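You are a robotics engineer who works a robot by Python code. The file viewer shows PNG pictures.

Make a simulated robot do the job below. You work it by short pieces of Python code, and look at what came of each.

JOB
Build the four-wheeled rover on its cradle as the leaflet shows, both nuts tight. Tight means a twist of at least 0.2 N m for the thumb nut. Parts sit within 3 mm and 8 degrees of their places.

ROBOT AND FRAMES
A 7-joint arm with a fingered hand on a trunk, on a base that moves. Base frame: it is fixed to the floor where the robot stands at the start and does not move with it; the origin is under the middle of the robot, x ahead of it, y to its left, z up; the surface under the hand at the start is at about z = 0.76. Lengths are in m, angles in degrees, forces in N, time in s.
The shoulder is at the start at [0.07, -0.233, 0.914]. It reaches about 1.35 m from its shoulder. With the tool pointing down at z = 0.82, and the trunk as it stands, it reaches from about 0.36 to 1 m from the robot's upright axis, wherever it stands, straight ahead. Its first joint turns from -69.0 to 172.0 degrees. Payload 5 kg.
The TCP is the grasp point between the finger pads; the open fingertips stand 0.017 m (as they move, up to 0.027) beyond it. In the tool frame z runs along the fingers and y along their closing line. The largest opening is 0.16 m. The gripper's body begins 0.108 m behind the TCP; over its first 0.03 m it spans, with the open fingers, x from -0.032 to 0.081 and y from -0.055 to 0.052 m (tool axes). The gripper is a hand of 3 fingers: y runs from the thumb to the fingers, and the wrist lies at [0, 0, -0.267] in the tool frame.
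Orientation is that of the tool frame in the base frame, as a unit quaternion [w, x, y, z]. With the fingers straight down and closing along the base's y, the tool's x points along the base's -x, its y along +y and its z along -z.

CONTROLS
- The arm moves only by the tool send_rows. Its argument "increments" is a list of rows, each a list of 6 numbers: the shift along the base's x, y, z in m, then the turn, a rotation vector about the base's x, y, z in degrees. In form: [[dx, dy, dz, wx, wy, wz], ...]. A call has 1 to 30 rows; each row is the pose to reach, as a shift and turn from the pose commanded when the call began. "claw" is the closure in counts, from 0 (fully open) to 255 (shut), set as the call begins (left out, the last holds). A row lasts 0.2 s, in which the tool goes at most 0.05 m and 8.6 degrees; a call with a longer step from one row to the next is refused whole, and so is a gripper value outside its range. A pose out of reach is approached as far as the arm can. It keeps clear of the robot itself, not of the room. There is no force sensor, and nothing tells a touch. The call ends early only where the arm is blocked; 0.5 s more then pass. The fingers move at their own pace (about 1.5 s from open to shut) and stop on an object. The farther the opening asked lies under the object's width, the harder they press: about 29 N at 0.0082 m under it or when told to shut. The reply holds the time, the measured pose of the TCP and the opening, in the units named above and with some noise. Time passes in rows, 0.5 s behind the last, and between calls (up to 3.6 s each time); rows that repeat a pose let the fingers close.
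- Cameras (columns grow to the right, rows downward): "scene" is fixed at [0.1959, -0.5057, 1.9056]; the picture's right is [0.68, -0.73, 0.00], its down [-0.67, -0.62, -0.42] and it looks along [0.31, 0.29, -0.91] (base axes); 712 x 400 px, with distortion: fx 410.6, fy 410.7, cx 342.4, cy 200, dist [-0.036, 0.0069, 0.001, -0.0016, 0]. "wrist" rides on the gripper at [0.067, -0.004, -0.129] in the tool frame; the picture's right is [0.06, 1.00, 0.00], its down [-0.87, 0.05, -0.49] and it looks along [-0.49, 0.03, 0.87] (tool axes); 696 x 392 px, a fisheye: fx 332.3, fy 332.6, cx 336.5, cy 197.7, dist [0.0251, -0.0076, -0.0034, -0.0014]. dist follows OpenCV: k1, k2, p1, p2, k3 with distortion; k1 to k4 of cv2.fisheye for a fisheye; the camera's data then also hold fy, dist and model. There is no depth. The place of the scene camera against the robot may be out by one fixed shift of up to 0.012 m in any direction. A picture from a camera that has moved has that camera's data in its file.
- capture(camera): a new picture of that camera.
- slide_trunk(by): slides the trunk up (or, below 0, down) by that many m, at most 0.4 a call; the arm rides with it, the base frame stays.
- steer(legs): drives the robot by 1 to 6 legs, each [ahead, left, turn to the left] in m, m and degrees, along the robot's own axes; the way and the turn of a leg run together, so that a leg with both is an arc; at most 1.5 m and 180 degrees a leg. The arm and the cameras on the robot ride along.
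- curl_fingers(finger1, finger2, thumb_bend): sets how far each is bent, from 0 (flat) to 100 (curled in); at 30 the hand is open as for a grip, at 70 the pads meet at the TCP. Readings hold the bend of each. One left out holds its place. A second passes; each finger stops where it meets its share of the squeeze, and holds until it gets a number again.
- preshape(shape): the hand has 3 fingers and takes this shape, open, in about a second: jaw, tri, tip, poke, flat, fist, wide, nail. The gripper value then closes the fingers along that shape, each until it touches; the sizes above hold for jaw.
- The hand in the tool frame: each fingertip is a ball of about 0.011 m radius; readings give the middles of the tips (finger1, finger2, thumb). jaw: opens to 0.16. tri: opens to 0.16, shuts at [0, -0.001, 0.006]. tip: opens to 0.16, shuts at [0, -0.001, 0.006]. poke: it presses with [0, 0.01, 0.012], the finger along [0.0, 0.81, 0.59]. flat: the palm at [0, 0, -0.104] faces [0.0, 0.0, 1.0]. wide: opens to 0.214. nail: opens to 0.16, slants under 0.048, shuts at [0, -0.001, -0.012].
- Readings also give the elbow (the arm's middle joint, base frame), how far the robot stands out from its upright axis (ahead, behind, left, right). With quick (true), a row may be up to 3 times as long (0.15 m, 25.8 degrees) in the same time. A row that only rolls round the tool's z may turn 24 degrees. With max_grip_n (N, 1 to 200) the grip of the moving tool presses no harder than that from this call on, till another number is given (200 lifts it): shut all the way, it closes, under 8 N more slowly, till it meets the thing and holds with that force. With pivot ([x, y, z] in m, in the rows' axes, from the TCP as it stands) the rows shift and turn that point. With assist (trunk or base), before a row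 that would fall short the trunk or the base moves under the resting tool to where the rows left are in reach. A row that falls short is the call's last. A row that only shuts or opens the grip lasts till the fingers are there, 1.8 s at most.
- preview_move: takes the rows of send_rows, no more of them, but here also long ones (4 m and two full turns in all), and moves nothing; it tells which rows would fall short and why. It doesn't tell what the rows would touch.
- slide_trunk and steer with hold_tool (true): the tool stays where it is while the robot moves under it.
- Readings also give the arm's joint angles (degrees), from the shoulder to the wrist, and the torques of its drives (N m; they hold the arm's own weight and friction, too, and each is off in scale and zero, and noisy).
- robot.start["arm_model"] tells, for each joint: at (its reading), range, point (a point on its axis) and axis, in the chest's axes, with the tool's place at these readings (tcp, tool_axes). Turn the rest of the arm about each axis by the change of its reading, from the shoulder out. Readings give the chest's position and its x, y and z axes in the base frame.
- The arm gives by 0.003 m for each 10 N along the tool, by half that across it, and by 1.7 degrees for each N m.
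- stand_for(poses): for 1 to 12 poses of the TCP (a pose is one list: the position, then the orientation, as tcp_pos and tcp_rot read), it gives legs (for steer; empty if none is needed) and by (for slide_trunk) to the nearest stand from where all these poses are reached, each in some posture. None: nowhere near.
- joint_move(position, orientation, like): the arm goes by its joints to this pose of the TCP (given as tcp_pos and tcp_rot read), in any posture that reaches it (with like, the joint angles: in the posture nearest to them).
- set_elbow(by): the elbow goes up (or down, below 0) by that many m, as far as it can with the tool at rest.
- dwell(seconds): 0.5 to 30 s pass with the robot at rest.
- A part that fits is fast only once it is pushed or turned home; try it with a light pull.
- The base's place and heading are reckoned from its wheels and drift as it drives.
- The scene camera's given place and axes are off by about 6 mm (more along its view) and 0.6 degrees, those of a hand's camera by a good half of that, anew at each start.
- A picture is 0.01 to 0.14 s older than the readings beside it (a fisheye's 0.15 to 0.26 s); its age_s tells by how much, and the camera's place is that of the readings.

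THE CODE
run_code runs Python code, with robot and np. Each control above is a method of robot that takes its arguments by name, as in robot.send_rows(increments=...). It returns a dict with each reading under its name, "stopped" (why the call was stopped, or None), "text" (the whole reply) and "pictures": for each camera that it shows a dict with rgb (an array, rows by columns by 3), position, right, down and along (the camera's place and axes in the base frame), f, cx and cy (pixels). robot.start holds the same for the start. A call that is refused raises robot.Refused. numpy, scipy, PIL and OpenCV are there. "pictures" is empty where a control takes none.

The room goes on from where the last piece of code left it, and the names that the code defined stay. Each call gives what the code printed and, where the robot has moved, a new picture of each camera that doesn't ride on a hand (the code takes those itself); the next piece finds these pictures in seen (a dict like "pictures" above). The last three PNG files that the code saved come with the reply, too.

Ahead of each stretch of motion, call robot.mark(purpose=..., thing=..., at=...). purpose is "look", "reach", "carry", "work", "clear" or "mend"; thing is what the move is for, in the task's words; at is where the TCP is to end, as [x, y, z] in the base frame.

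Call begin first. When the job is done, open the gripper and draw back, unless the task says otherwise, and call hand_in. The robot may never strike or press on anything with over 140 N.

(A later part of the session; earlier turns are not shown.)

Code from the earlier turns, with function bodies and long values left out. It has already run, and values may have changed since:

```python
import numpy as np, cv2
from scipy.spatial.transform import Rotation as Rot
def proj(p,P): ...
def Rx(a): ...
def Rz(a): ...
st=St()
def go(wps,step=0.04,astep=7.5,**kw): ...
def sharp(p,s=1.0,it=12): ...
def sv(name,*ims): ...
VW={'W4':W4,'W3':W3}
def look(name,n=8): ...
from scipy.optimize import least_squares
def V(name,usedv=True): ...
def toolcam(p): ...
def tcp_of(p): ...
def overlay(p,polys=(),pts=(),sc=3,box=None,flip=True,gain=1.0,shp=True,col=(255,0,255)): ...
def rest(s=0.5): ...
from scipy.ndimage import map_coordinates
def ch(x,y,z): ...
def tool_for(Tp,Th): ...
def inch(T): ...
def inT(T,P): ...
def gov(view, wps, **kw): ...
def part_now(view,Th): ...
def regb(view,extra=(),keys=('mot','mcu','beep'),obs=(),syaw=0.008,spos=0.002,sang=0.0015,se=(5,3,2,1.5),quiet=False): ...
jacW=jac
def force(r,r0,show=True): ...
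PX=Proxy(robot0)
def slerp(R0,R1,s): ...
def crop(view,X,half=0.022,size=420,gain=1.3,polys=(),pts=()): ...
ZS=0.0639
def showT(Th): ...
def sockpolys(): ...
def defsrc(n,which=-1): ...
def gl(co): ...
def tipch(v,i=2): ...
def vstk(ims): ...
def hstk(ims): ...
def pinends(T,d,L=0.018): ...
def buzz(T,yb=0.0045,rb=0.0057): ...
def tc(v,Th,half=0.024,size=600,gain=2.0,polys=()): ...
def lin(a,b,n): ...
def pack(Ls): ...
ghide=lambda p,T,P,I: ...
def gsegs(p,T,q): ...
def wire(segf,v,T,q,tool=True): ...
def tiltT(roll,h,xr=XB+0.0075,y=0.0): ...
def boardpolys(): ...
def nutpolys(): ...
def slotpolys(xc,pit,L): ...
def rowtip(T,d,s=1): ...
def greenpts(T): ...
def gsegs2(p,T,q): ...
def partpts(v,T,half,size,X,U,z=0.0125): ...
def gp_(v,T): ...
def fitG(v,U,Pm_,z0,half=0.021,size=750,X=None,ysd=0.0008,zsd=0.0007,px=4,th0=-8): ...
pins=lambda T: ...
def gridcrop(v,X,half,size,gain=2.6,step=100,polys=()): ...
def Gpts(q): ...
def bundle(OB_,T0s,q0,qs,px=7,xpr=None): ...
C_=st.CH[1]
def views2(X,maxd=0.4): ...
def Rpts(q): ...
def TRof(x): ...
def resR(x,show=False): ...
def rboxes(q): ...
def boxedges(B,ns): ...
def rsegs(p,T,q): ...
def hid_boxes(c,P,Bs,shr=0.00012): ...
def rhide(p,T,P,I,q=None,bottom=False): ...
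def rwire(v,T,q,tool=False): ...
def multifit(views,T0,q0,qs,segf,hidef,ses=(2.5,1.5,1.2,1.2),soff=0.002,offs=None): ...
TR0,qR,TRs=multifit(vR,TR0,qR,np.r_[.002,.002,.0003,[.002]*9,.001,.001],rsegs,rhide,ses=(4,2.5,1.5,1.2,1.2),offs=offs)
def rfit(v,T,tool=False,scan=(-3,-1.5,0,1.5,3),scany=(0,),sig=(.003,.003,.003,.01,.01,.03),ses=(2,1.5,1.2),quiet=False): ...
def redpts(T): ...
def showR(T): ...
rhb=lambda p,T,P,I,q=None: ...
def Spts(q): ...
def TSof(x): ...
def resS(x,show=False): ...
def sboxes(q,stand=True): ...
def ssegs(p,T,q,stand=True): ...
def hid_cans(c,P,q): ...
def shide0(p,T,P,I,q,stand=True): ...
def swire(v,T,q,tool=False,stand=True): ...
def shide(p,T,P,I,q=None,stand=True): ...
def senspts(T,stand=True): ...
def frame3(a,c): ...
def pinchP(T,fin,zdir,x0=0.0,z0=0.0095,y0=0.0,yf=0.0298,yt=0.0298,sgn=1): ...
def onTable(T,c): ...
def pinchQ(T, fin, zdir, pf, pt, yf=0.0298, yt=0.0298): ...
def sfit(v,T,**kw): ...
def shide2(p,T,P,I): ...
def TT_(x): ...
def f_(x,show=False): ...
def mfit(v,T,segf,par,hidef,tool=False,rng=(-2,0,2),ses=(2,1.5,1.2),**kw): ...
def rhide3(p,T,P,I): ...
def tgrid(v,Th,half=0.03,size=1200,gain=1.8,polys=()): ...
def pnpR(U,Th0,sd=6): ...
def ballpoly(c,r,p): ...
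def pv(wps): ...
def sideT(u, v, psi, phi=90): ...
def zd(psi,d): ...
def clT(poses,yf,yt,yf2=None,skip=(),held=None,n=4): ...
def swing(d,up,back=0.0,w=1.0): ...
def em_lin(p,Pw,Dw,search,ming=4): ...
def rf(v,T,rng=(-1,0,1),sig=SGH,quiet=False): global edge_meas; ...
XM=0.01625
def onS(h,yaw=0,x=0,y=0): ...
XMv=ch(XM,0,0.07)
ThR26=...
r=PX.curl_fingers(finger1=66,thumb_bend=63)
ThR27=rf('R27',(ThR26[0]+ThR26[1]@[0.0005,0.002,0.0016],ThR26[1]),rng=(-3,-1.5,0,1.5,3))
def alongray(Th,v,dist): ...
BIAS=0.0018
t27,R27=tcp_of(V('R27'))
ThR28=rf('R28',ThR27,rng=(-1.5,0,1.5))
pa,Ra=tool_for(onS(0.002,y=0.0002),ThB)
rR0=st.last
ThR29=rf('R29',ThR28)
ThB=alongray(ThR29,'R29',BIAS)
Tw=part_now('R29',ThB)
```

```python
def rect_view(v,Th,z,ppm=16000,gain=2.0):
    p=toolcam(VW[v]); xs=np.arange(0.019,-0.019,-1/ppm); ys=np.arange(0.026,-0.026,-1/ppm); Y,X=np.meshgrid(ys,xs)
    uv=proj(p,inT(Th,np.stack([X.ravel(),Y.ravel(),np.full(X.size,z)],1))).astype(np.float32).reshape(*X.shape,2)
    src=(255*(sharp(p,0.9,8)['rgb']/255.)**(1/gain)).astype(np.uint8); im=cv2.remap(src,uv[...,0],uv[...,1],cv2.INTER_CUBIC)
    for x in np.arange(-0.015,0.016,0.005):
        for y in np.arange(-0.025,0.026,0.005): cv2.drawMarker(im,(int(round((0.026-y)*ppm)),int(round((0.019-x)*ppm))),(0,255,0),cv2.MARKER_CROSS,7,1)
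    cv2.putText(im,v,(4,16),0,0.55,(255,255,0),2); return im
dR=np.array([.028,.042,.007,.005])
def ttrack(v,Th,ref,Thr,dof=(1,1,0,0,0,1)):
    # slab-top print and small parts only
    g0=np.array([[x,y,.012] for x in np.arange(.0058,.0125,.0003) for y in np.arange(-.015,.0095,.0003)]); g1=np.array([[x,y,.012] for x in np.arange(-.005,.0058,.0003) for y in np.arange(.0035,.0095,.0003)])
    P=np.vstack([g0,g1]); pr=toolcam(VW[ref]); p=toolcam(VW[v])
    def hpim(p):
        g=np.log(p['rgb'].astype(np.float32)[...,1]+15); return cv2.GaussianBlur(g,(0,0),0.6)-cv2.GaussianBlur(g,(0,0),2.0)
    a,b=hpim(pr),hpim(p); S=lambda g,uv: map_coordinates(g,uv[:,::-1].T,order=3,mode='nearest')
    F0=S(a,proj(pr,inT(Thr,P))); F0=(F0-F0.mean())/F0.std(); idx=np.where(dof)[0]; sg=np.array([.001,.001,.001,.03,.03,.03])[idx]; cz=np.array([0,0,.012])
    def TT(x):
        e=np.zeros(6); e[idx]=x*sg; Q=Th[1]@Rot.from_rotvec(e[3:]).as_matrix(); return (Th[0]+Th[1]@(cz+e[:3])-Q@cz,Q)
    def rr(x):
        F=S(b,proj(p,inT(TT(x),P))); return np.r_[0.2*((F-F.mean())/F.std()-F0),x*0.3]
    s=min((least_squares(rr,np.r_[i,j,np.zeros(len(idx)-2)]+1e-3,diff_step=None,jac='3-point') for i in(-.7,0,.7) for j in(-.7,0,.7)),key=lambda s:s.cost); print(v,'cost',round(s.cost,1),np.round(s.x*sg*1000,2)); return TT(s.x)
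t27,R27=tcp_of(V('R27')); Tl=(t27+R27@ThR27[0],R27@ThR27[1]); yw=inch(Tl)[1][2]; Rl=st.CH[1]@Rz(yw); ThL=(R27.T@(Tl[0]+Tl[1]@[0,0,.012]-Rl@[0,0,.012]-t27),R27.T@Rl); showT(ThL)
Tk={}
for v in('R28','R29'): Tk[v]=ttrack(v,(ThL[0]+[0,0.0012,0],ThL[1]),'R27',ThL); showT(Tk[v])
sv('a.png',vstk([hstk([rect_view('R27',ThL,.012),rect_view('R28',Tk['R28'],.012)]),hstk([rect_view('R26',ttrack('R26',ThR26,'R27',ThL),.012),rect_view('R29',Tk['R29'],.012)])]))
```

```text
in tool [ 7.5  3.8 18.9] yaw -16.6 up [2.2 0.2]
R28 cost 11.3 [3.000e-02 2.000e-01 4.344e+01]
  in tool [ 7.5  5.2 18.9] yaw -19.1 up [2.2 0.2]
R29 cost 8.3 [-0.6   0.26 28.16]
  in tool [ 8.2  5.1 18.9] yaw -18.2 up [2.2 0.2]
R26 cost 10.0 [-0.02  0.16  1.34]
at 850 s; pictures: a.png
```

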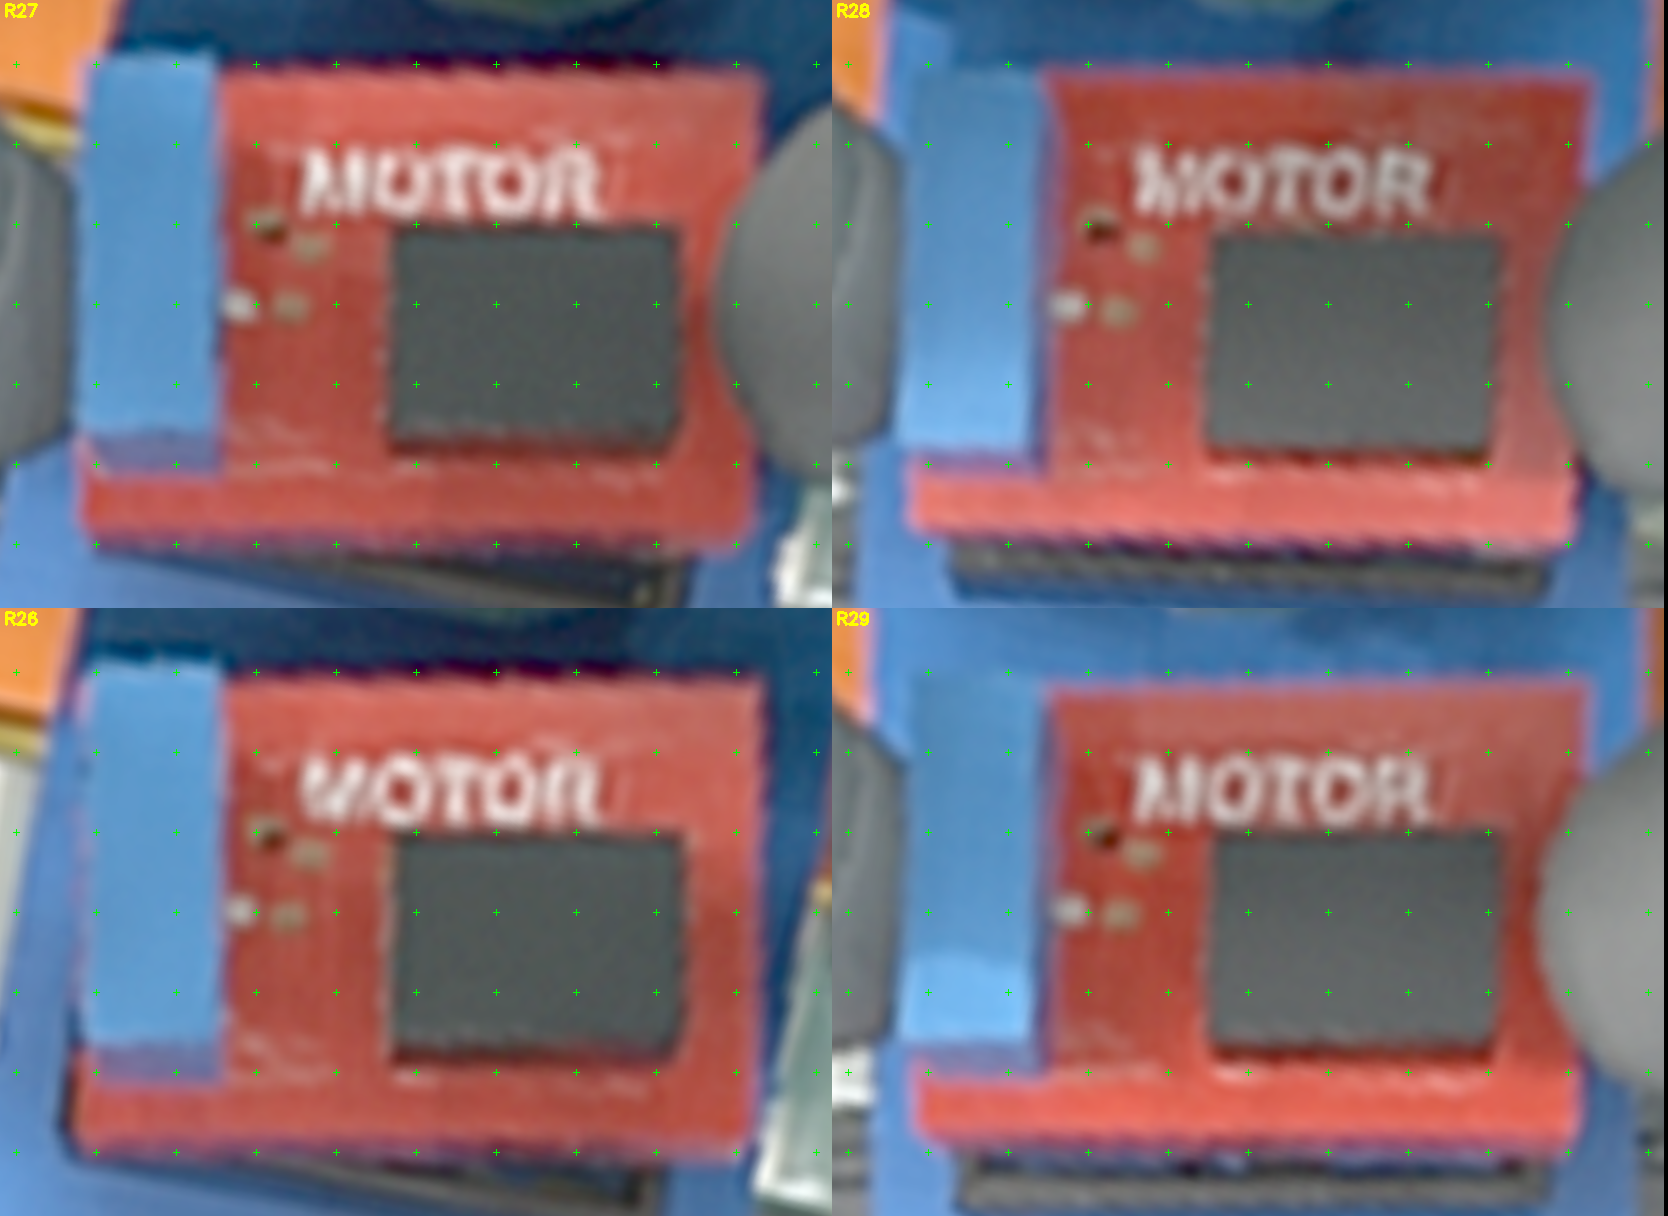

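```python
pa,Ra=tool_for(onS(0.001),ThB); pb,Rb=tool_for(onS(-0.0015),ThB)
gov('R29',[(pa,Ra,0.002),(pb,Rb,0.0013)],astep=3); rest(); look('R30',n=16); force(st.last,rR0); print(st.last['fingertips'],st.last['bend'])
ThR30=rf('R30',ThR29); ThB=alongray(ThR30,'R30',BIAS); Tw=part_now('R30',ThB)
regb('R30',[redpts(Tw)],keys=('beep','mcu'),x0=st.rx['R29'],se=(5,3,2,1.5,1.2)); Tw=part_now('R30',ThB)
sv('a.png',hstk([crop('R30',XMv,0.035,750,gain=2.0,polys=pp) for pp in((),sockpolys()+rwire('R30',Tw,qR))]))
```

```text
t 851.2 tcp [0.3779, -0.0409, 0.8854] err mm [ 2.1 -1.2 -1.1] deg [-0.1 -0.1 -0.2] gap 0.0432 stopped None
  F(chassis axes) [ 0.1 -0.3 -3.7] resid [-0.56 -0.11  0.34  0.13 -0.02 -0.04  0.03]
[[0.0151, 0.0328, 0.0098], [-0.0155, 0.0521, 0.0059], [-0.0002, -0.0231, 0.0037]] [58.0, 49.0, 64.0]
  in tool [ 6.9  4.9 20.1] yaw -16.5 up [4.8 4.3]
  tips in part [[0.7, 27.9, 13.1], [35.7, 37.5, 15.8], [-0.2, -30.3, 13.6]]
 part in chassis (array([15.7, -0.2, 64.6]), array([-0.68,  0.28, -2.08]))
 regb R30 n 291 / 351 med 0.21 dv [-0.4 -0.6 -2.1] [ 0.06 -0.44  0.04  1.43]
 part in chassis (array([16.5, -0.5, 62.9]), array([-0.71, -0.17, -0.61]))
at 852 s; pictures: scene, a.png
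```

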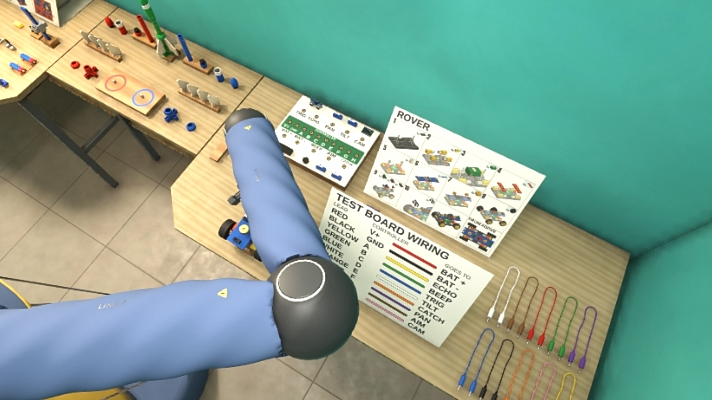

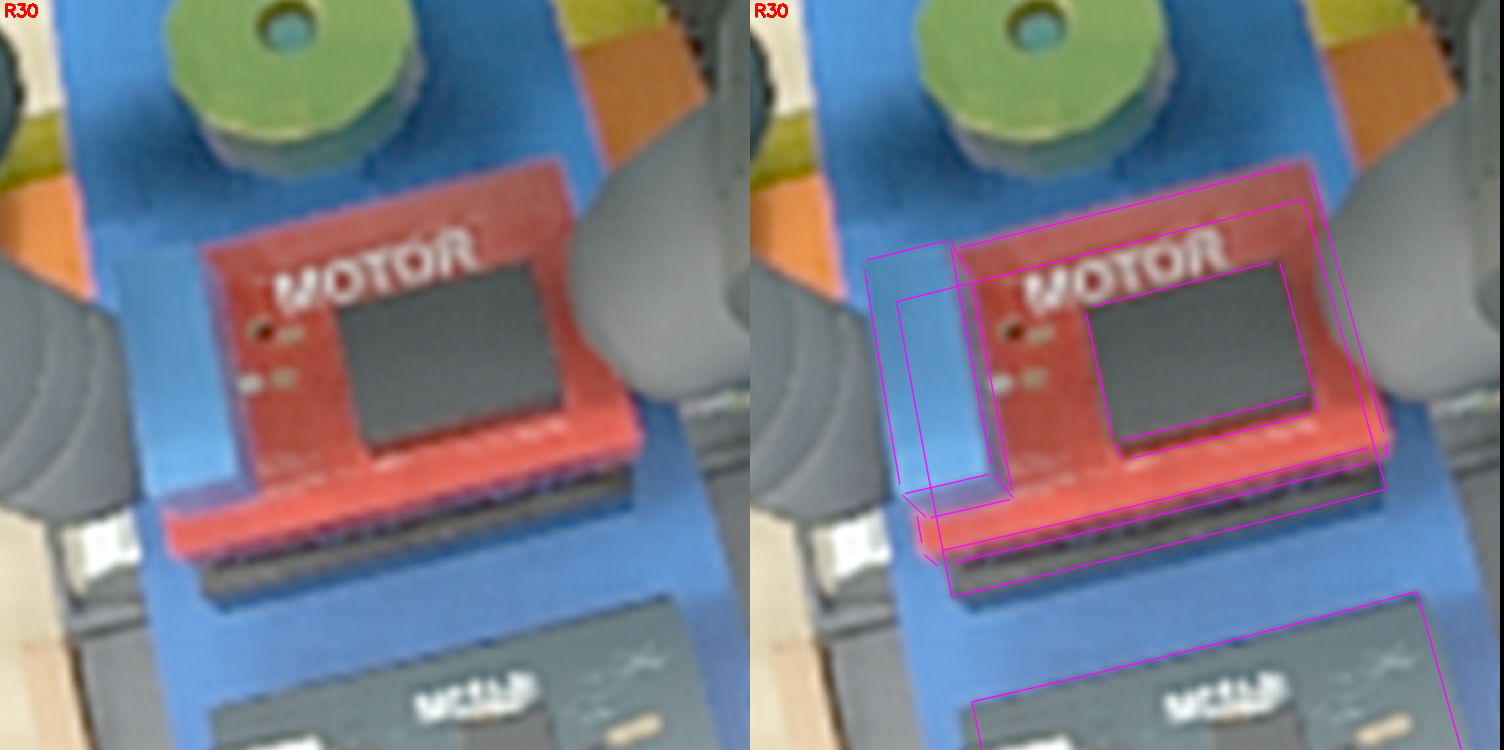

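```python
PX.mark(purpose='work',thing='red motor driver module, pressed home',at=tool_for(onS(-0.0069),ThB)[0].tolist())
def wrench(r,r0,X):
    J=jacW(r); d=np.array(r['joint torques'])-np.array(r0['joint torques']); w=1/np.array([.8,.6,.5,.4,.05,.05,.04]); a=X-np.array(r['tcp_pos'])
    Sx=np.array([[0,-a[2],a[1]],[a[2],0,-a[0]],[-a[1],a[0],0]]); A=np.c_[J[:3].T+J[3:].T@Sx,J[3:].T]@np.kron(np.eye(2),st.CH[1])
    x=np.linalg.lstsq(np.r_[A*w[:,None],np.c_[np.zeros((3,3)),np.eye(3)/0.25]],np.r_[d*w,0,0,0],rcond=None)[0]; print('  wrench',np.round(x[:3],1),np.round(x[3:],3)); return x
p0_=st.p.copy()
for k in (1,2):
    go([(p0_+C_@[0,0.00015*k,-0.00125*k],None)],quiet=True); F_=force(st.last,rR0); print(st.last['tcp_pos'])
look('R31',n=16); wrench(st.last,rR0,ch(XM,0,ZS)); print(st.last['fingertips'],st.last['bend'])
ThR31=rf('R31',ThR30); ThB=alongray(ThR31,'R31',BIAS); Tw=part_now('R31',ThB)
regb('R31',[redpts(Tw)],keys=('beep','mcu'),x0=st.rx['R30'],se=(5,3,2,1.5,1.2)); Tw=part_now('R31',ThB)
sv('a.png',hstk([crop(v,XMv,0.03,750,gain=2.0) for v in('R30','R31')]))
```

```text
F(chassis axes) [ 0.5  0.6 -5.2] resid [-0.89  0.12  0.48 -0.2  -0.02  0.03  0.02]
[0.3772, -0.0401, 0.8859]
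  F(chassis axes) [ 0.3  1.2 -5.7] resid [-0.37 -0.44  0.22  0.   -0.03 -0.02  0.08]
[0.3785, -0.0406, 0.884]
  wrench [ 0.3  1.5 -5.6] [-0.105  0.041 -0.057]
[[0.0151, 0.0328, 0.0098], [-0.0155, 0.0521, 0.0059], [-0.0002, -0.0231, 0.0037]] [58.0, 49.0, 64.0]
  in tool [ 8.4  4.7 16.9] yaw -16.9 up [4.  6.4]
  tips in part [[2.0, 27.7, 10.6], [37.0, 36.8, 14.5], [0.7, -30.6, 9.3]]
 part in chassis (array([14.6, -1. , 65.6]), array([-2.53,  1.67, -1.59]))
 regb R31 n 282 / 345 med 0.19 dv [-0.8  0.4 -1. ] [ 0.06 -0.46  0.04  1.44]
 part in chassis (array([15.1, -0.3, 65.1]), array([-2.56,  1.21, -0.11]))
at 853 s; pictures: scene, a.png
```

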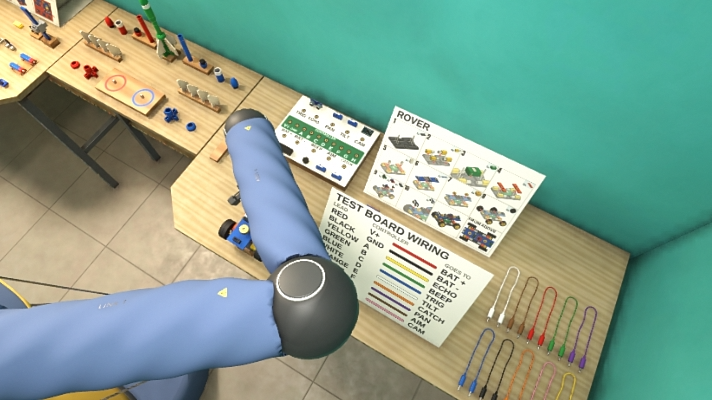

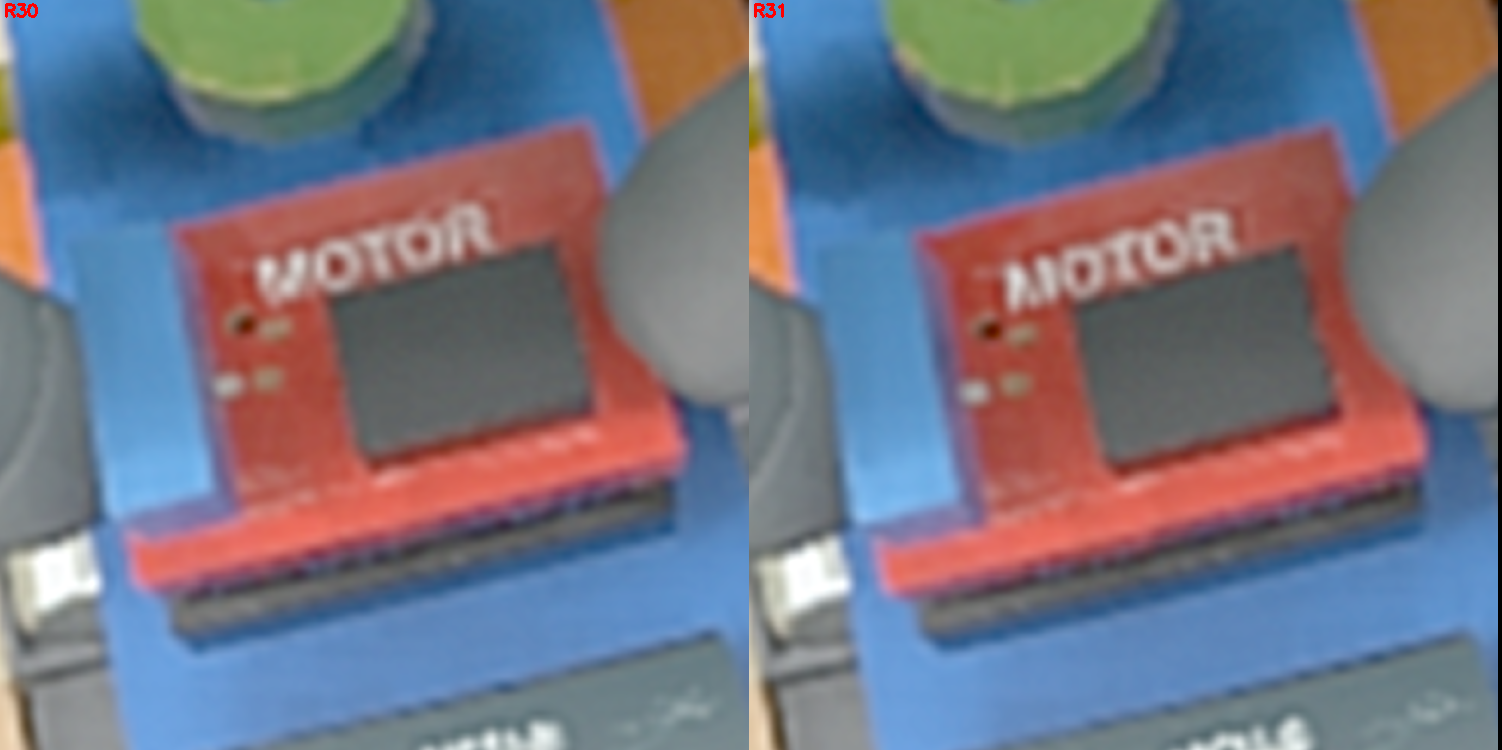

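```python
def flow(va,vb,Xa,rad=7,tool=False):
    # shift (px) of the patch around the point Xa (world, view va) in view vb
    pa=V(va); uv=np.array(proj(pa,Xa)).reshape(2); a=cv2.GaussianBlur(VW[va]['rgb'].astype(np.float32),(0,0),0.6); b=cv2.GaussianBlur(VW[vb]['rgb'].astype(np.float32),(0,0),0.6)
    G=np.stack(np.meshgrid(np.arange(-rad,rad+.1,.5),np.arange(-rad,rad+.1,.5)),-1).reshape(-1,2)+uv
    S=lambda im,q: np.stack([map_coordinates(im[...,c],q[:,::-1].T,order=1) for c in range(3)],-1); F0=S(a,G); F0=F0-F0.mean(0)
    def rr(x): F=S(b,G+x); return (F-F.mean(0)-F0).ravel()
    s=min((least_squares(rr,np.array([i,j])+0.01,diff_step=None,jac=lambda x:np.stack([(rr(x+0.2*e)-rr(x-0.2*e))/0.4 for e in np.eye(2)],1)) for i in(-3,0,3) for j in(-3,0,3)),key=lambda s:s.cost)
    return -s.x   # as shown (picture turned by 180): right, down
t30,R30=tcp_of(V('R30')); T30=(t30+R30@ThR30[0],R30@ThR30[1])
pts_={'smd':inT(T30,np.array([[.002,.009,.012]]))[0],'textR':inT(T30,np.array([[.007,-.009,.012]]))[0],'cornerFarR':inT(T30,np.array([[.013,-.020,.012]]))[0],'hsNearR':inT(T30,np.array([[-.0097,-.0157,.015]]))[0],'termNearL':inT(T30,np.array([[-.011,.012,.016]]))[0],'nanoL':ch(-0.0105,0.019,0.069),'nanoR':ch(-0.0105,-0.021,0.069),'nut':ch(0.0548,0,0.0707),'sockL':ch(0.0007,0.021,0.056),'sockR':ch(0.0007,-0.021,0.056)}
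for va,vb in(('R30','R31'),):
    for k,X in pts_.items():
        f=flow(va,vb,X,rad=5); u0=np.array(proj(V(va),X)).reshape(2); dz=-(np.array(proj(V(va),X+[0,0,0.001])).reshape(2)-u0); print(k,np.round(f,2),'px per mm up',np.round(dz,2))
sv('a.png',vstk([hstk([tc(v,ThR30,half=0.04,size=750,gain=2.0)[120:620] for v in('R29','R30')]),hstk([tc(v,ThR30,half=0.04,size=750,gain=2.0)[120:620] for v in('R31','R31')])]))
```

```text
smd [-0.57 -0.16] px per mm up [-0.38 -0.67]
textR [-0.51 -0.48] px per mm up [-0.18 -0.77]
cornerFarR [-0.33 -0.76] px per mm up [-0.06 -0.86]
hsNearR [-0.45 -0.2 ] px per mm up [-0.05 -0.65]
termNearL [-0.6   0.18] px per mm up [-0.42 -0.55]
nanoL [-0.06 -0.64] px per mm up [-0.43 -0.27]
nanoR [ 0.45 -0.63] px per mm up [ 0.08 -0.4 ]
nut [ 0.36 -1.66] px per mm up [-0.3  -0.92]
sockL [-0.28 -0.68] px per mm up [-0.41 -0.34]
sockR [ 0.03 -0.92] px per mm up [ 0.03 -0.45]
at 853 s; pictures: a.png
```

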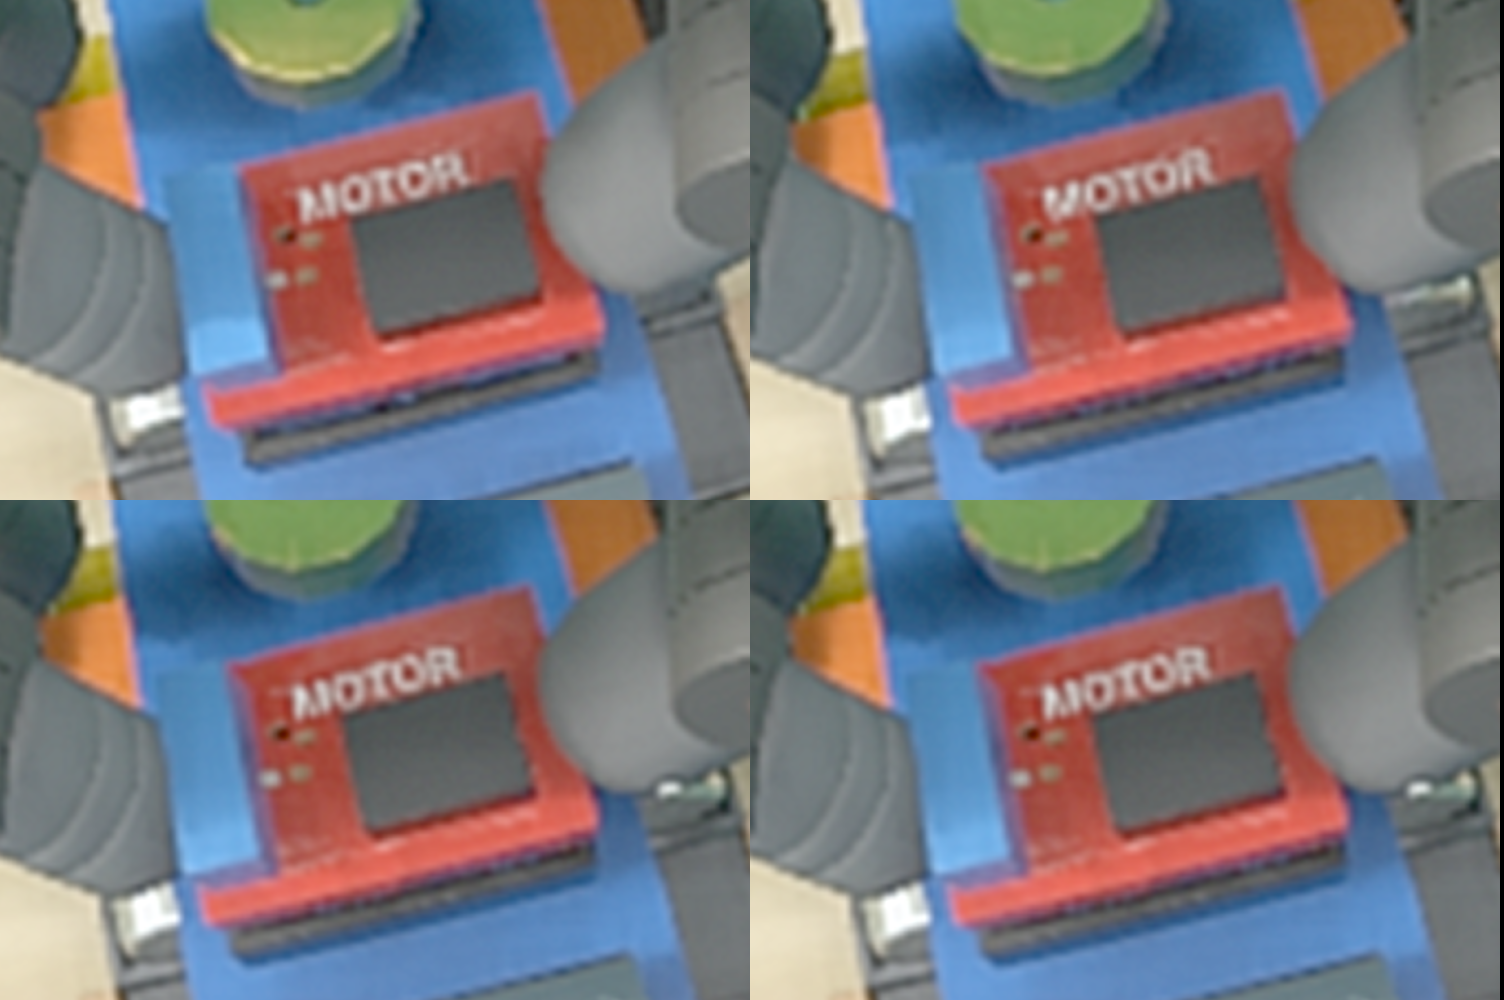

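```python
def turn_about(X,Q,shift):
    # X in the commanded frame
    return (X+Q@(st.p-X)+shift,Q@st.R)
Xc=st.p+st.R@(ThR30[0])
pa,Ra=turn_about(Xc,C_@Rx(1.8)@C_.T,np.zeros(3)); p0_,R0_=st.p.copy(),st.R.copy()
for k in (1,2,3):
    go([(p0_+(pa-p0_)*k/3+C_@[0,0,-0.0013*k],slerp(R0_,Ra,k/3))],quiet=True); F_=force(st.last,rR0)
look('R32',n=16); wrench(st.last,rR0,ch(XM,0,ZS)); print(st.last['fingertips'],st.last['bend'])
ThR32=rf('R32',ThR30); ThB=alongray(ThR32,'R32',BIAS); Tw=part_now('R32',ThB)
regb('R32',[redpts(Tw)],keys=('beep','mcu'),x0=st.rx['R31'],se=(5,3,2,1.5,1.2)); Tw=part_now('R32',ThB)
TRseat=onS(-0.0069)
sv('a.png',hstk([crop('R32',XMv,0.03,750,gain=2.0,polys=pp) for pp in((),rwire('R32',TRseat,qR)+sockpolys())]))
```

```text
F(chassis axes) [-0.4  2.3 -6.8] resid [-0.97 -0.93  0.56 -0.21 -0.07  0.    0.11]
  F(chassis axes) [ 1.5  1.8 -8.2] resid [-1.01 -0.62  0.72  0.62 -0.07 -0.15  0.08]
  F(chassis axes) [  2.3   1.8 -10.8] resid [-0.94 -0.03  0.56  0.07 -0.03 -0.03  0.02]
  wrench [  2.    2.  -10.7] [-0.024  0.028  0.008]
[[0.015, 0.0346, 0.0095], [-0.0155, 0.0521, 0.0059], [0.0001, -0.0225, 0.0041]] [58.0, 49.0, 64.0]
  in tool [ 7.2  4.7 17.5] yaw -16.3 up [6.  9.5]
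  tips in part [[1.3, 28.9, 13.7], [35.7, 36.6, 16.9], [-0.1, -30.1, 7.9]]
 part in chassis (array([16.9, -0.7, 62.9]), array([-4.27,  0.63, -1.86]))
 regb R32 n 293 / 352 med 0.2 dv [-1.9  0.  -2.2] [ 0.05 -0.46  0.03  1.33]
 part in chassis (array([16.2, -0.4, 61.1]), array([-4.31,  0.17, -0.49]))
at 855 s; pictures: scene, a.png
```

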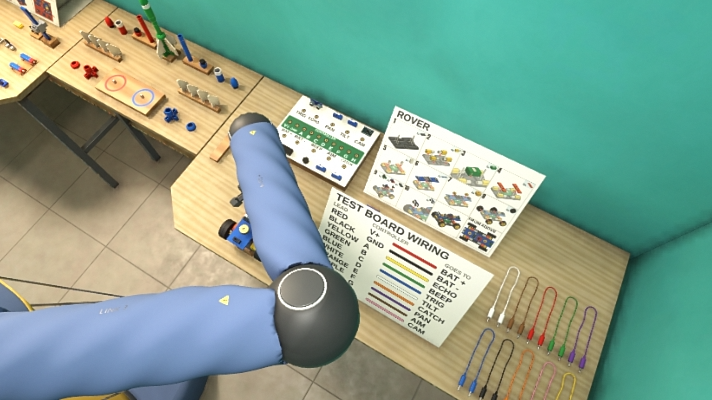

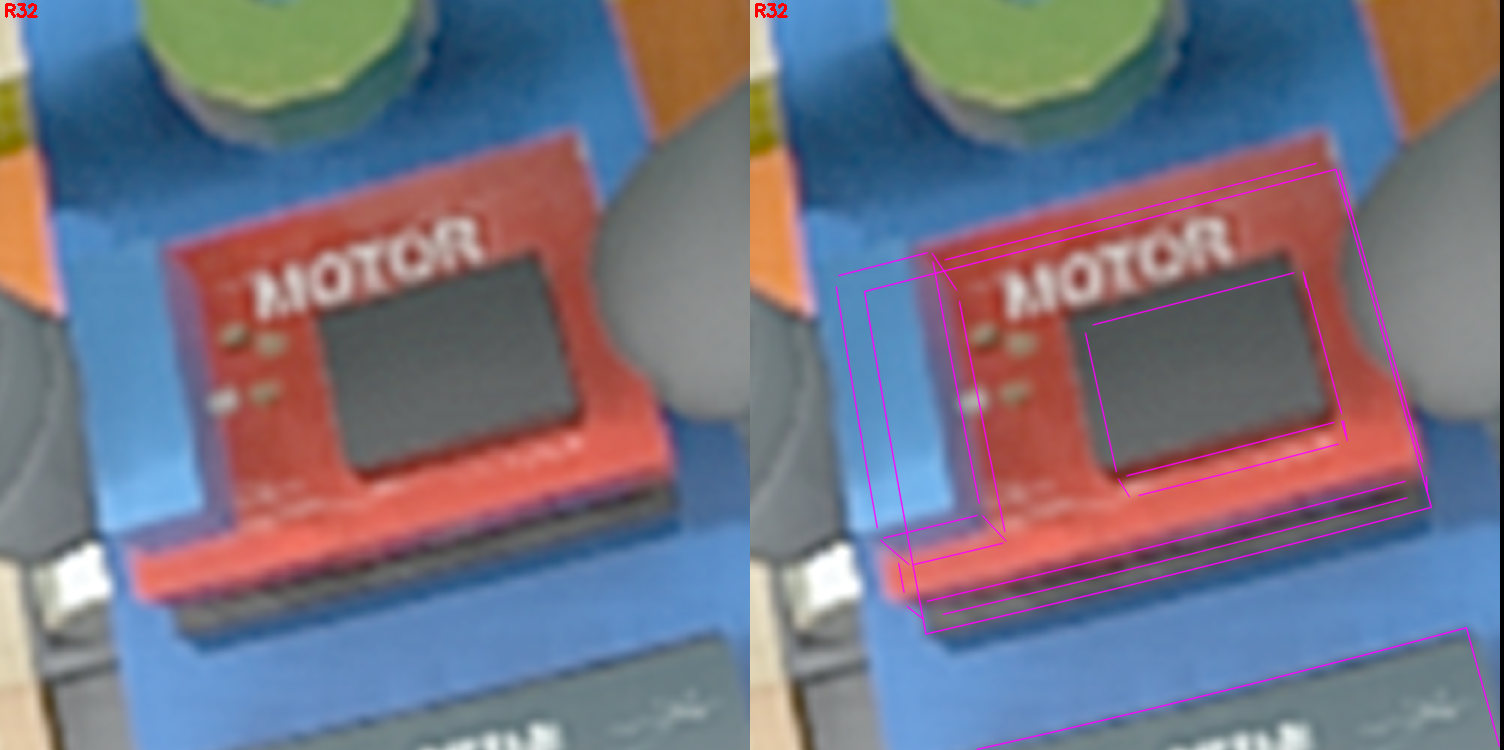

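```python
for va,vb in(('R30','R32'),):
    for k,X in pts_.items():
        f=flow(va,vb,X,rad=5); u0=np.array(proj(V(va),X)).reshape(2); D=lambda d:np.round(-(np.array(proj(V(va),X+C_@d)).reshape(2)-u0),2); print(k,np.round(f,2),'per mm: up',D([0,0,.001]),'x',D([.001,0,0]),'y',D([0,.001,0]))
sv('a.png',vstk([hstk([tc(v,ThR30,half=0.04,size=750,gain=2.0)[120:620] for v in('R30','R32')]),hstk([rect_view('R30',ThR30,.012,ppm=14000),rect_view('R32',ThR32,.012,ppm=14000)])]))
```

```text
smd [-1.97 -0.66] per mm: up [-0.38 -0.67] x [-0.4  -1.93] y [-2.03  0.5 ]
textR [-1.98 -1.88] per mm: up [-0.18 -0.77] x [-0.48 -1.87] y [-2.03  0.51]
cornerFarR [-1.77 -2.37] per mm: up [-0.06 -0.86] x [-0.52 -1.8 ] y [-1.99  0.51]
hsNearR [-1.74 -1.46] per mm: up [-0.05 -0.65] x [-0.56 -2.04] y [-2.14  0.56]
termNearL [-2.71 -0.15] per mm: up [-0.42 -0.55] x [-0.43 -2.09] y [-2.14  0.51]
nanoL [-1.43 -1.46] per mm: up [-0.43 -0.27] x [-0.42 -2.04] y [-2.04  0.46]
nanoR [ 0.78 -1.97] per mm: up [ 0.08 -0.4 ] x [-0.57 -2.01] y [-2.06  0.56]
nut [-0.03 -4.74] per mm: up [-0.3  -0.92] x [-0.35 -1.56] y [-1.8   0.46]
sockL [-0.74 -1.84] per mm: up [-0.41 -0.34] x [-0.37 -1.84] y [-1.85  0.42]
sockR [ 1.14 -2.32] per mm: up [ 0.03 -0.45] x [-0.51 -1.81] y [-1.88  0.5 ]
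at 855 s; pictures: a.png
```

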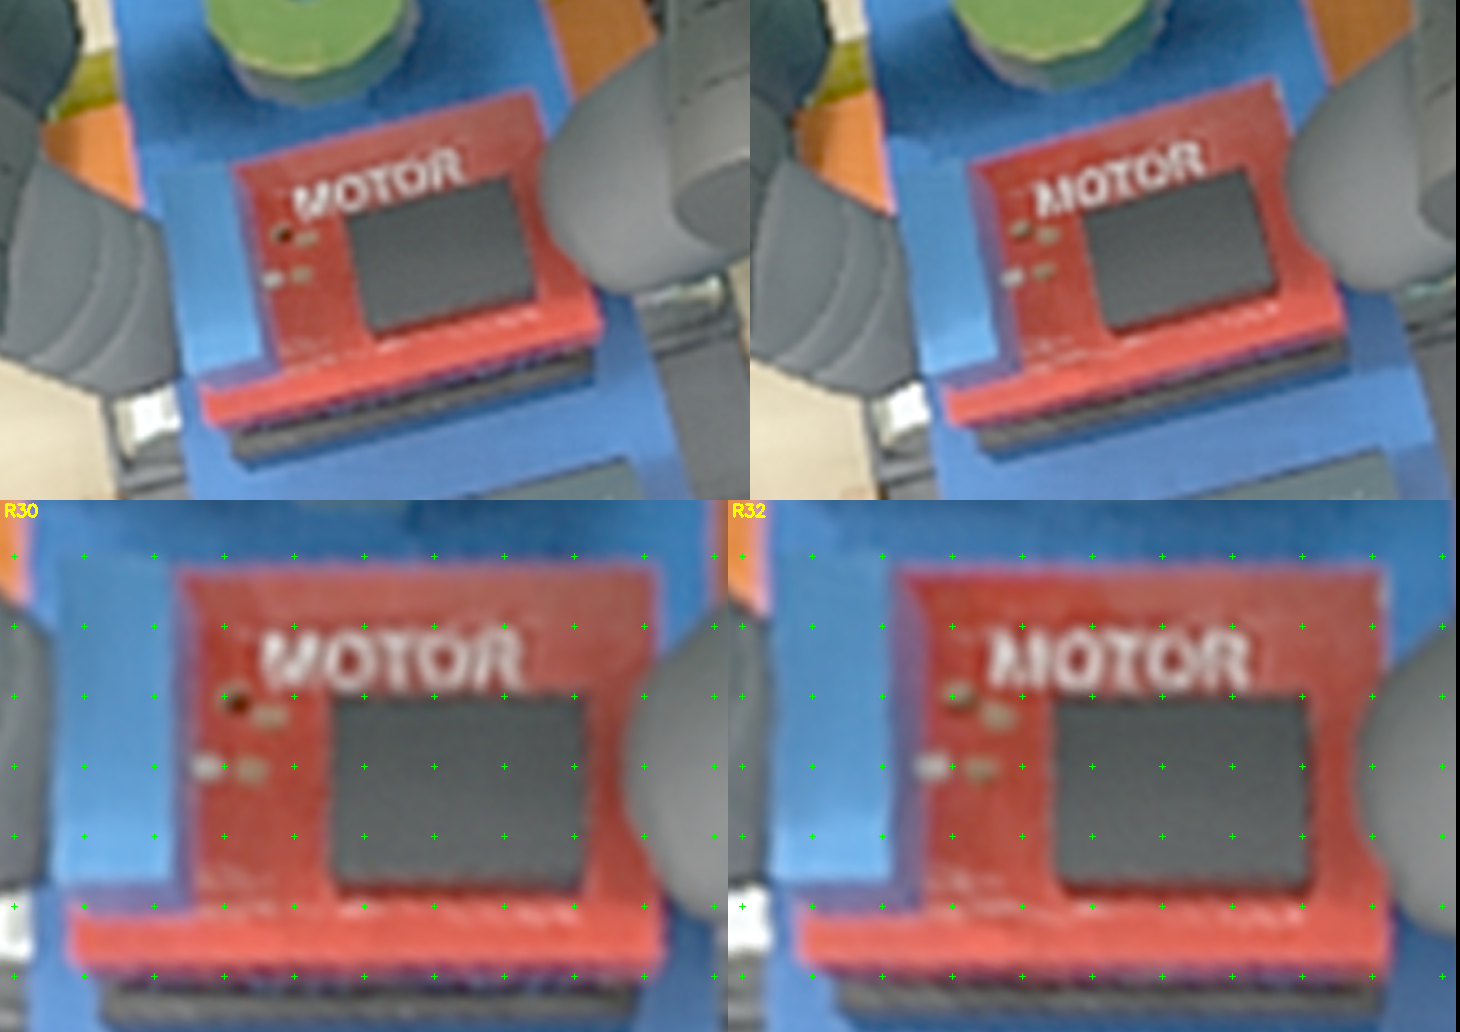

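```python
Xc=st.p+st.R@(ThR32[0])
pa,Ra=turn_about(Xc,C_@Rx(2.5)@C_.T,np.zeros(3)); p0_,R0_=st.p.copy(),st.R.copy()
go([(p0_+(pa-p0_)*k/2+C_@[-0.0003*k,-0.0002*k,-0.0014*k],slerp(R0_,Ra,k/2)) for k in(1,2)],quiet=True,max_grip_n=200); F_=force(st.last,rR0)
look('R33',n=16); wrench(st.last,rR0,ch(XM,0,ZS)); print(st.last['fingertips'],st.last['bend'])
ThR33=rf('R33',ThR32); ThB=alongray(ThR33,'R33',BIAS); Tw=part_now('R33',ThB)
regb('R33',[redpts(Tw)],keys=('beep','mcu'),x0=st.rx['R32'],se=(5,3,2,1.5,1.2)); Tw=part_now('R33',ThB)
sv('a.png',hstk([crop('R33',XMv,0.03,750,gain=2.0,polys=pp) for pp in((),rwire('R33',TRseat,qR)+sockpolys())]))
```

```text
F(chassis axes) [ 2.5 -7.  -9.9] resid [-1.23 -0.9   0.83  0.09 -0.09 -0.06  0.04]
  wrench [ 2.4 -6.3 -9.8] [-0.173  0.098 -0.035]
[[0.0149, 0.0289, 0.0092], [-0.0155, 0.0521, 0.0059], [0.0003, -0.0287, 0.0053]] [60.0, 49.0, 62.0]
  in tool [ 9.6  3.5 16.3] yaw -15.0 up [ 0.8 11.7]
  tips in part [[1.2, 24.0, 12.2], [36.4, 37.3, 19.7], [0.2, -35.0, 4.1]]
 part in chassis (array([11.5,  1.1, 61.6]), array([-1.64,  6.57, -1.88]))
 regb R33 n 245 / 337 med 0.18 dv [-1.9 -0.2 -1.2] [ 0.06 -0.46  0.03  1.24]
 part in chassis (array([10.9,  1.1, 60.8]), array([-1.66,  6.11, -0.61]))
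at 856 s; pictures: scene, a.png
```

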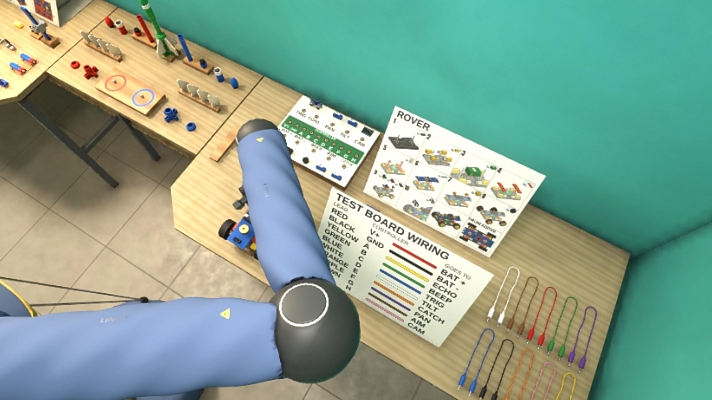

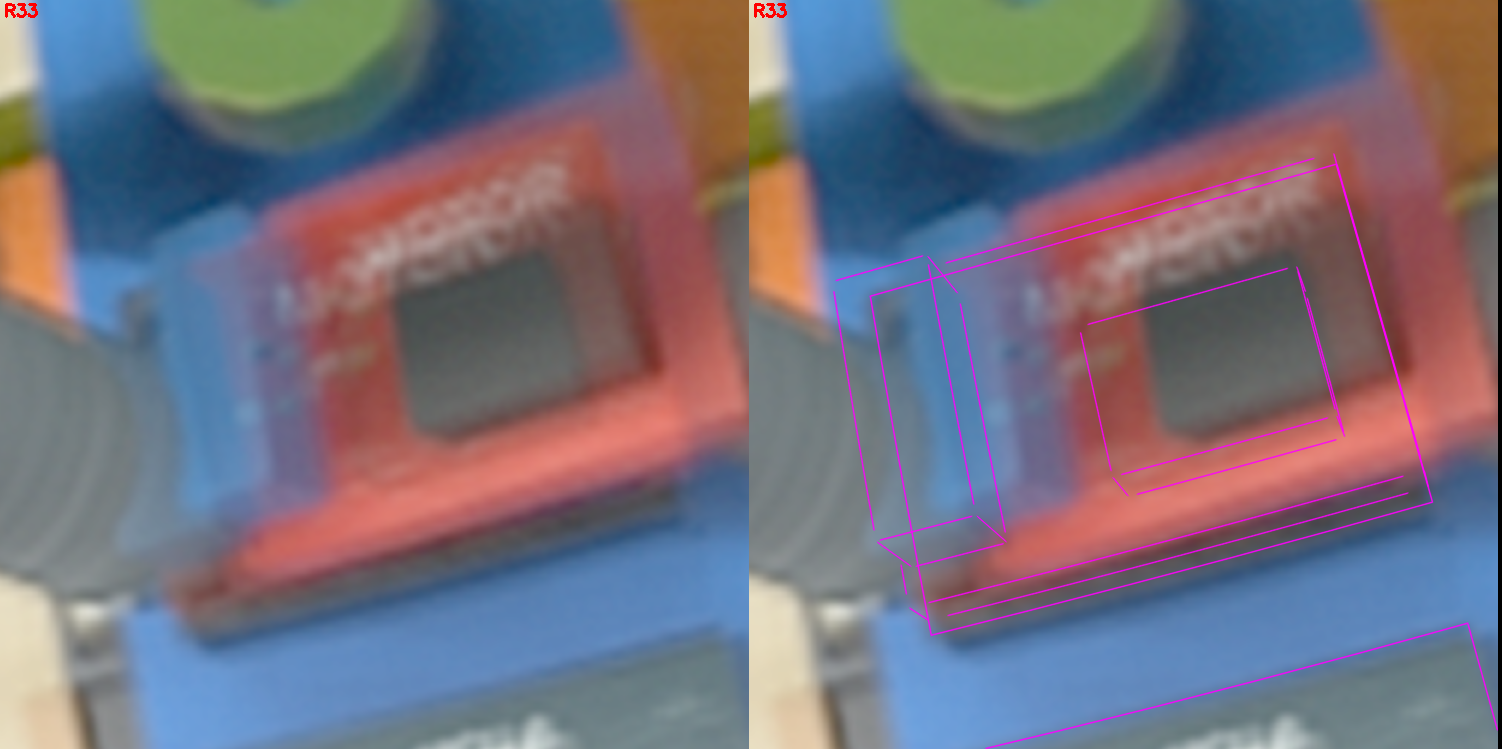

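```python
look('R34',n=8); st.dv['R34']=st.dv['R33']; st.rx['R34']=st.rx['R33']; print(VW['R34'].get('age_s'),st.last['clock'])
sv('a.png',crop('R34',XMv,0.05,1200,gain=1.8,polys=sockpolys())[200:1000]); sv('b.png',overlay(V('R34'),boardpolys(),sc=2,gain=1.2))
print(defsrc('cap'))
```

```text
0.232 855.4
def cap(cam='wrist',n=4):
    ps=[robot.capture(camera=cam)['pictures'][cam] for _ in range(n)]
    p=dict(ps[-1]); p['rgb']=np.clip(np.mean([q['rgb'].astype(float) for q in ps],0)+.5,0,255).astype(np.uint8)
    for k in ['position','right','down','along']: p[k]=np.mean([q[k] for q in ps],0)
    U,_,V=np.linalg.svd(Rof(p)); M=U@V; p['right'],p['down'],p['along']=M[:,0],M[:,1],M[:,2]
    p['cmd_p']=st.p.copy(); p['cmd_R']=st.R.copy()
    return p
at 861 s; pictures: a.png, b.png
```

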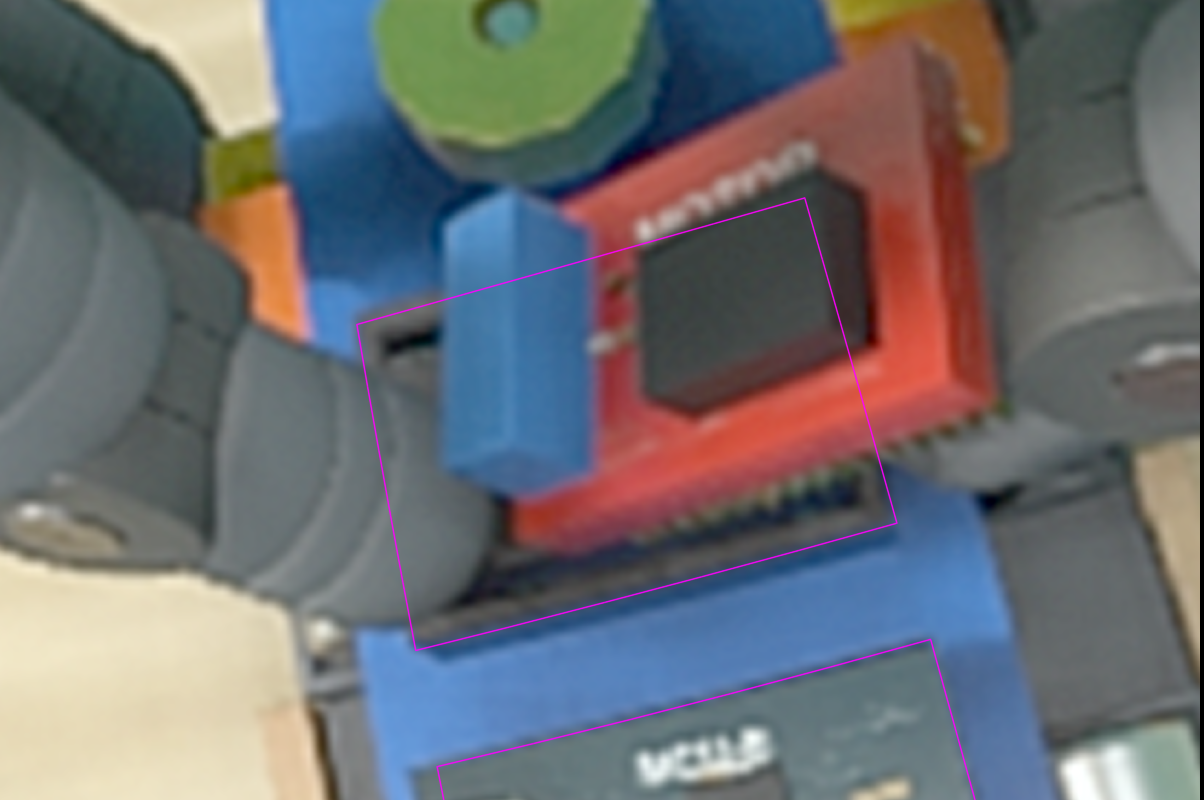

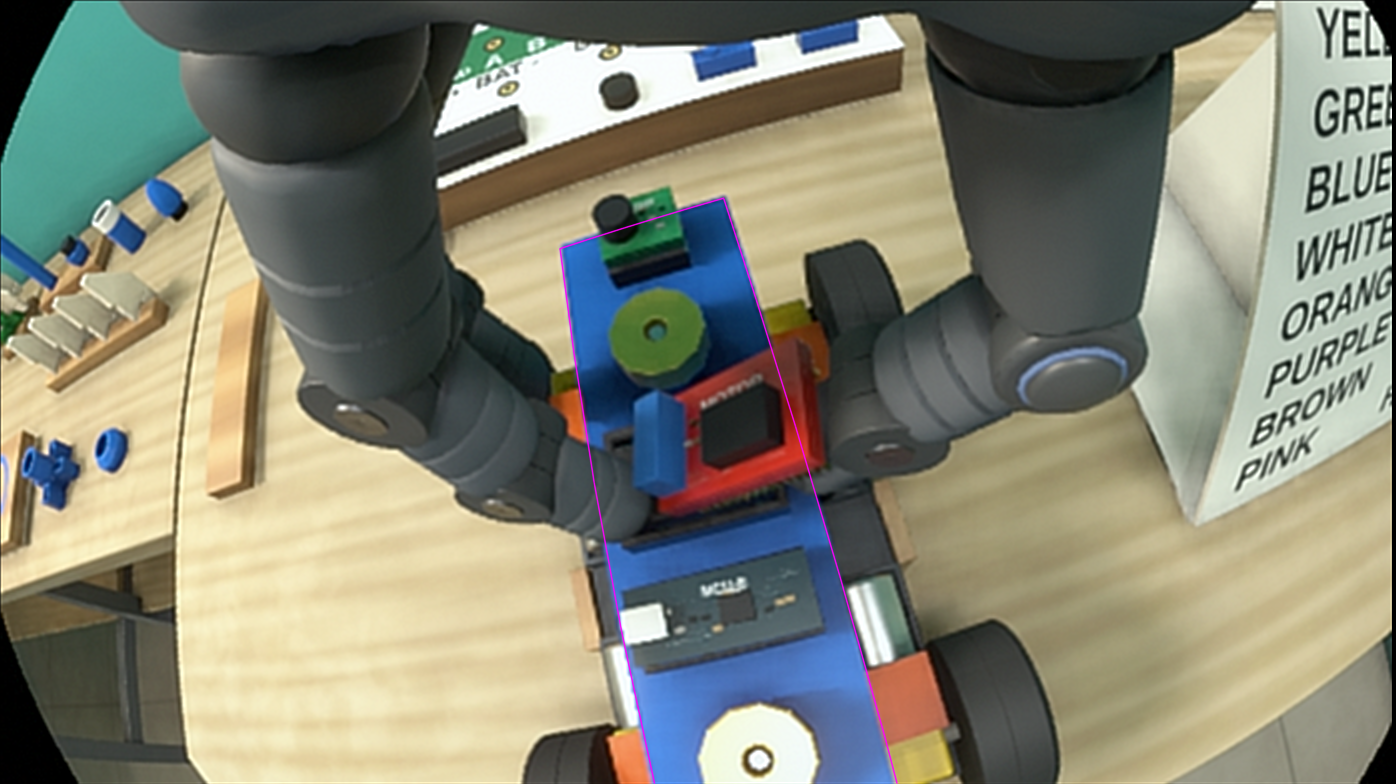

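```python
rest(0.5); force(st.last,rR0); print(st.last['fingertips'],st.last['bend']); look('R35',n=16)
regb('R35',[redpts((ch(XM,-0.008,0.075),st.CH[1]@Rx(-35))),redpts(onS(0))],keys=('beep','mcu'),x0=st.rx['R32'],se=(3,2,1.5,1.2))
for i in range(3): tipch('R35',i)
st.gc=('R35',XMv+C_@[0,-0.005,0.01],0.032,1200); sv('a.png',gridcrop('R35',st.gc[1],0.032,1200,gain=2.0))
```

```text
F(chassis axes) [  5.4  -6.3 -13. ] resid [-1.33  0.42  0.74  0.   -0.01 -0.01  0.3 ]
[[0.0146, 0.0226, 0.01], [-0.0155, 0.0521, 0.0059], [0.0001, -0.0257, 0.0054]] [63.0, 49.0, 62.0]
 regb R35 n 243 / 336 med 0.17 dv [-2.2 -0.2 -2. ] [ 0.05 -0.46  0.05  1.62]
  tip 0 in chassis [10.7 19.8 73.1] [0.0146, 0.0226, 0.01]
  tip 1 in chassis [48.  39.2 78.1] [-0.0155, 0.0521, 0.0059]
  tip 2 in chassis [ 11.4 -30.6  68.7] [0.0001, -0.0257, 0.0054]
at 866 s; pictures: scene, a.png
```

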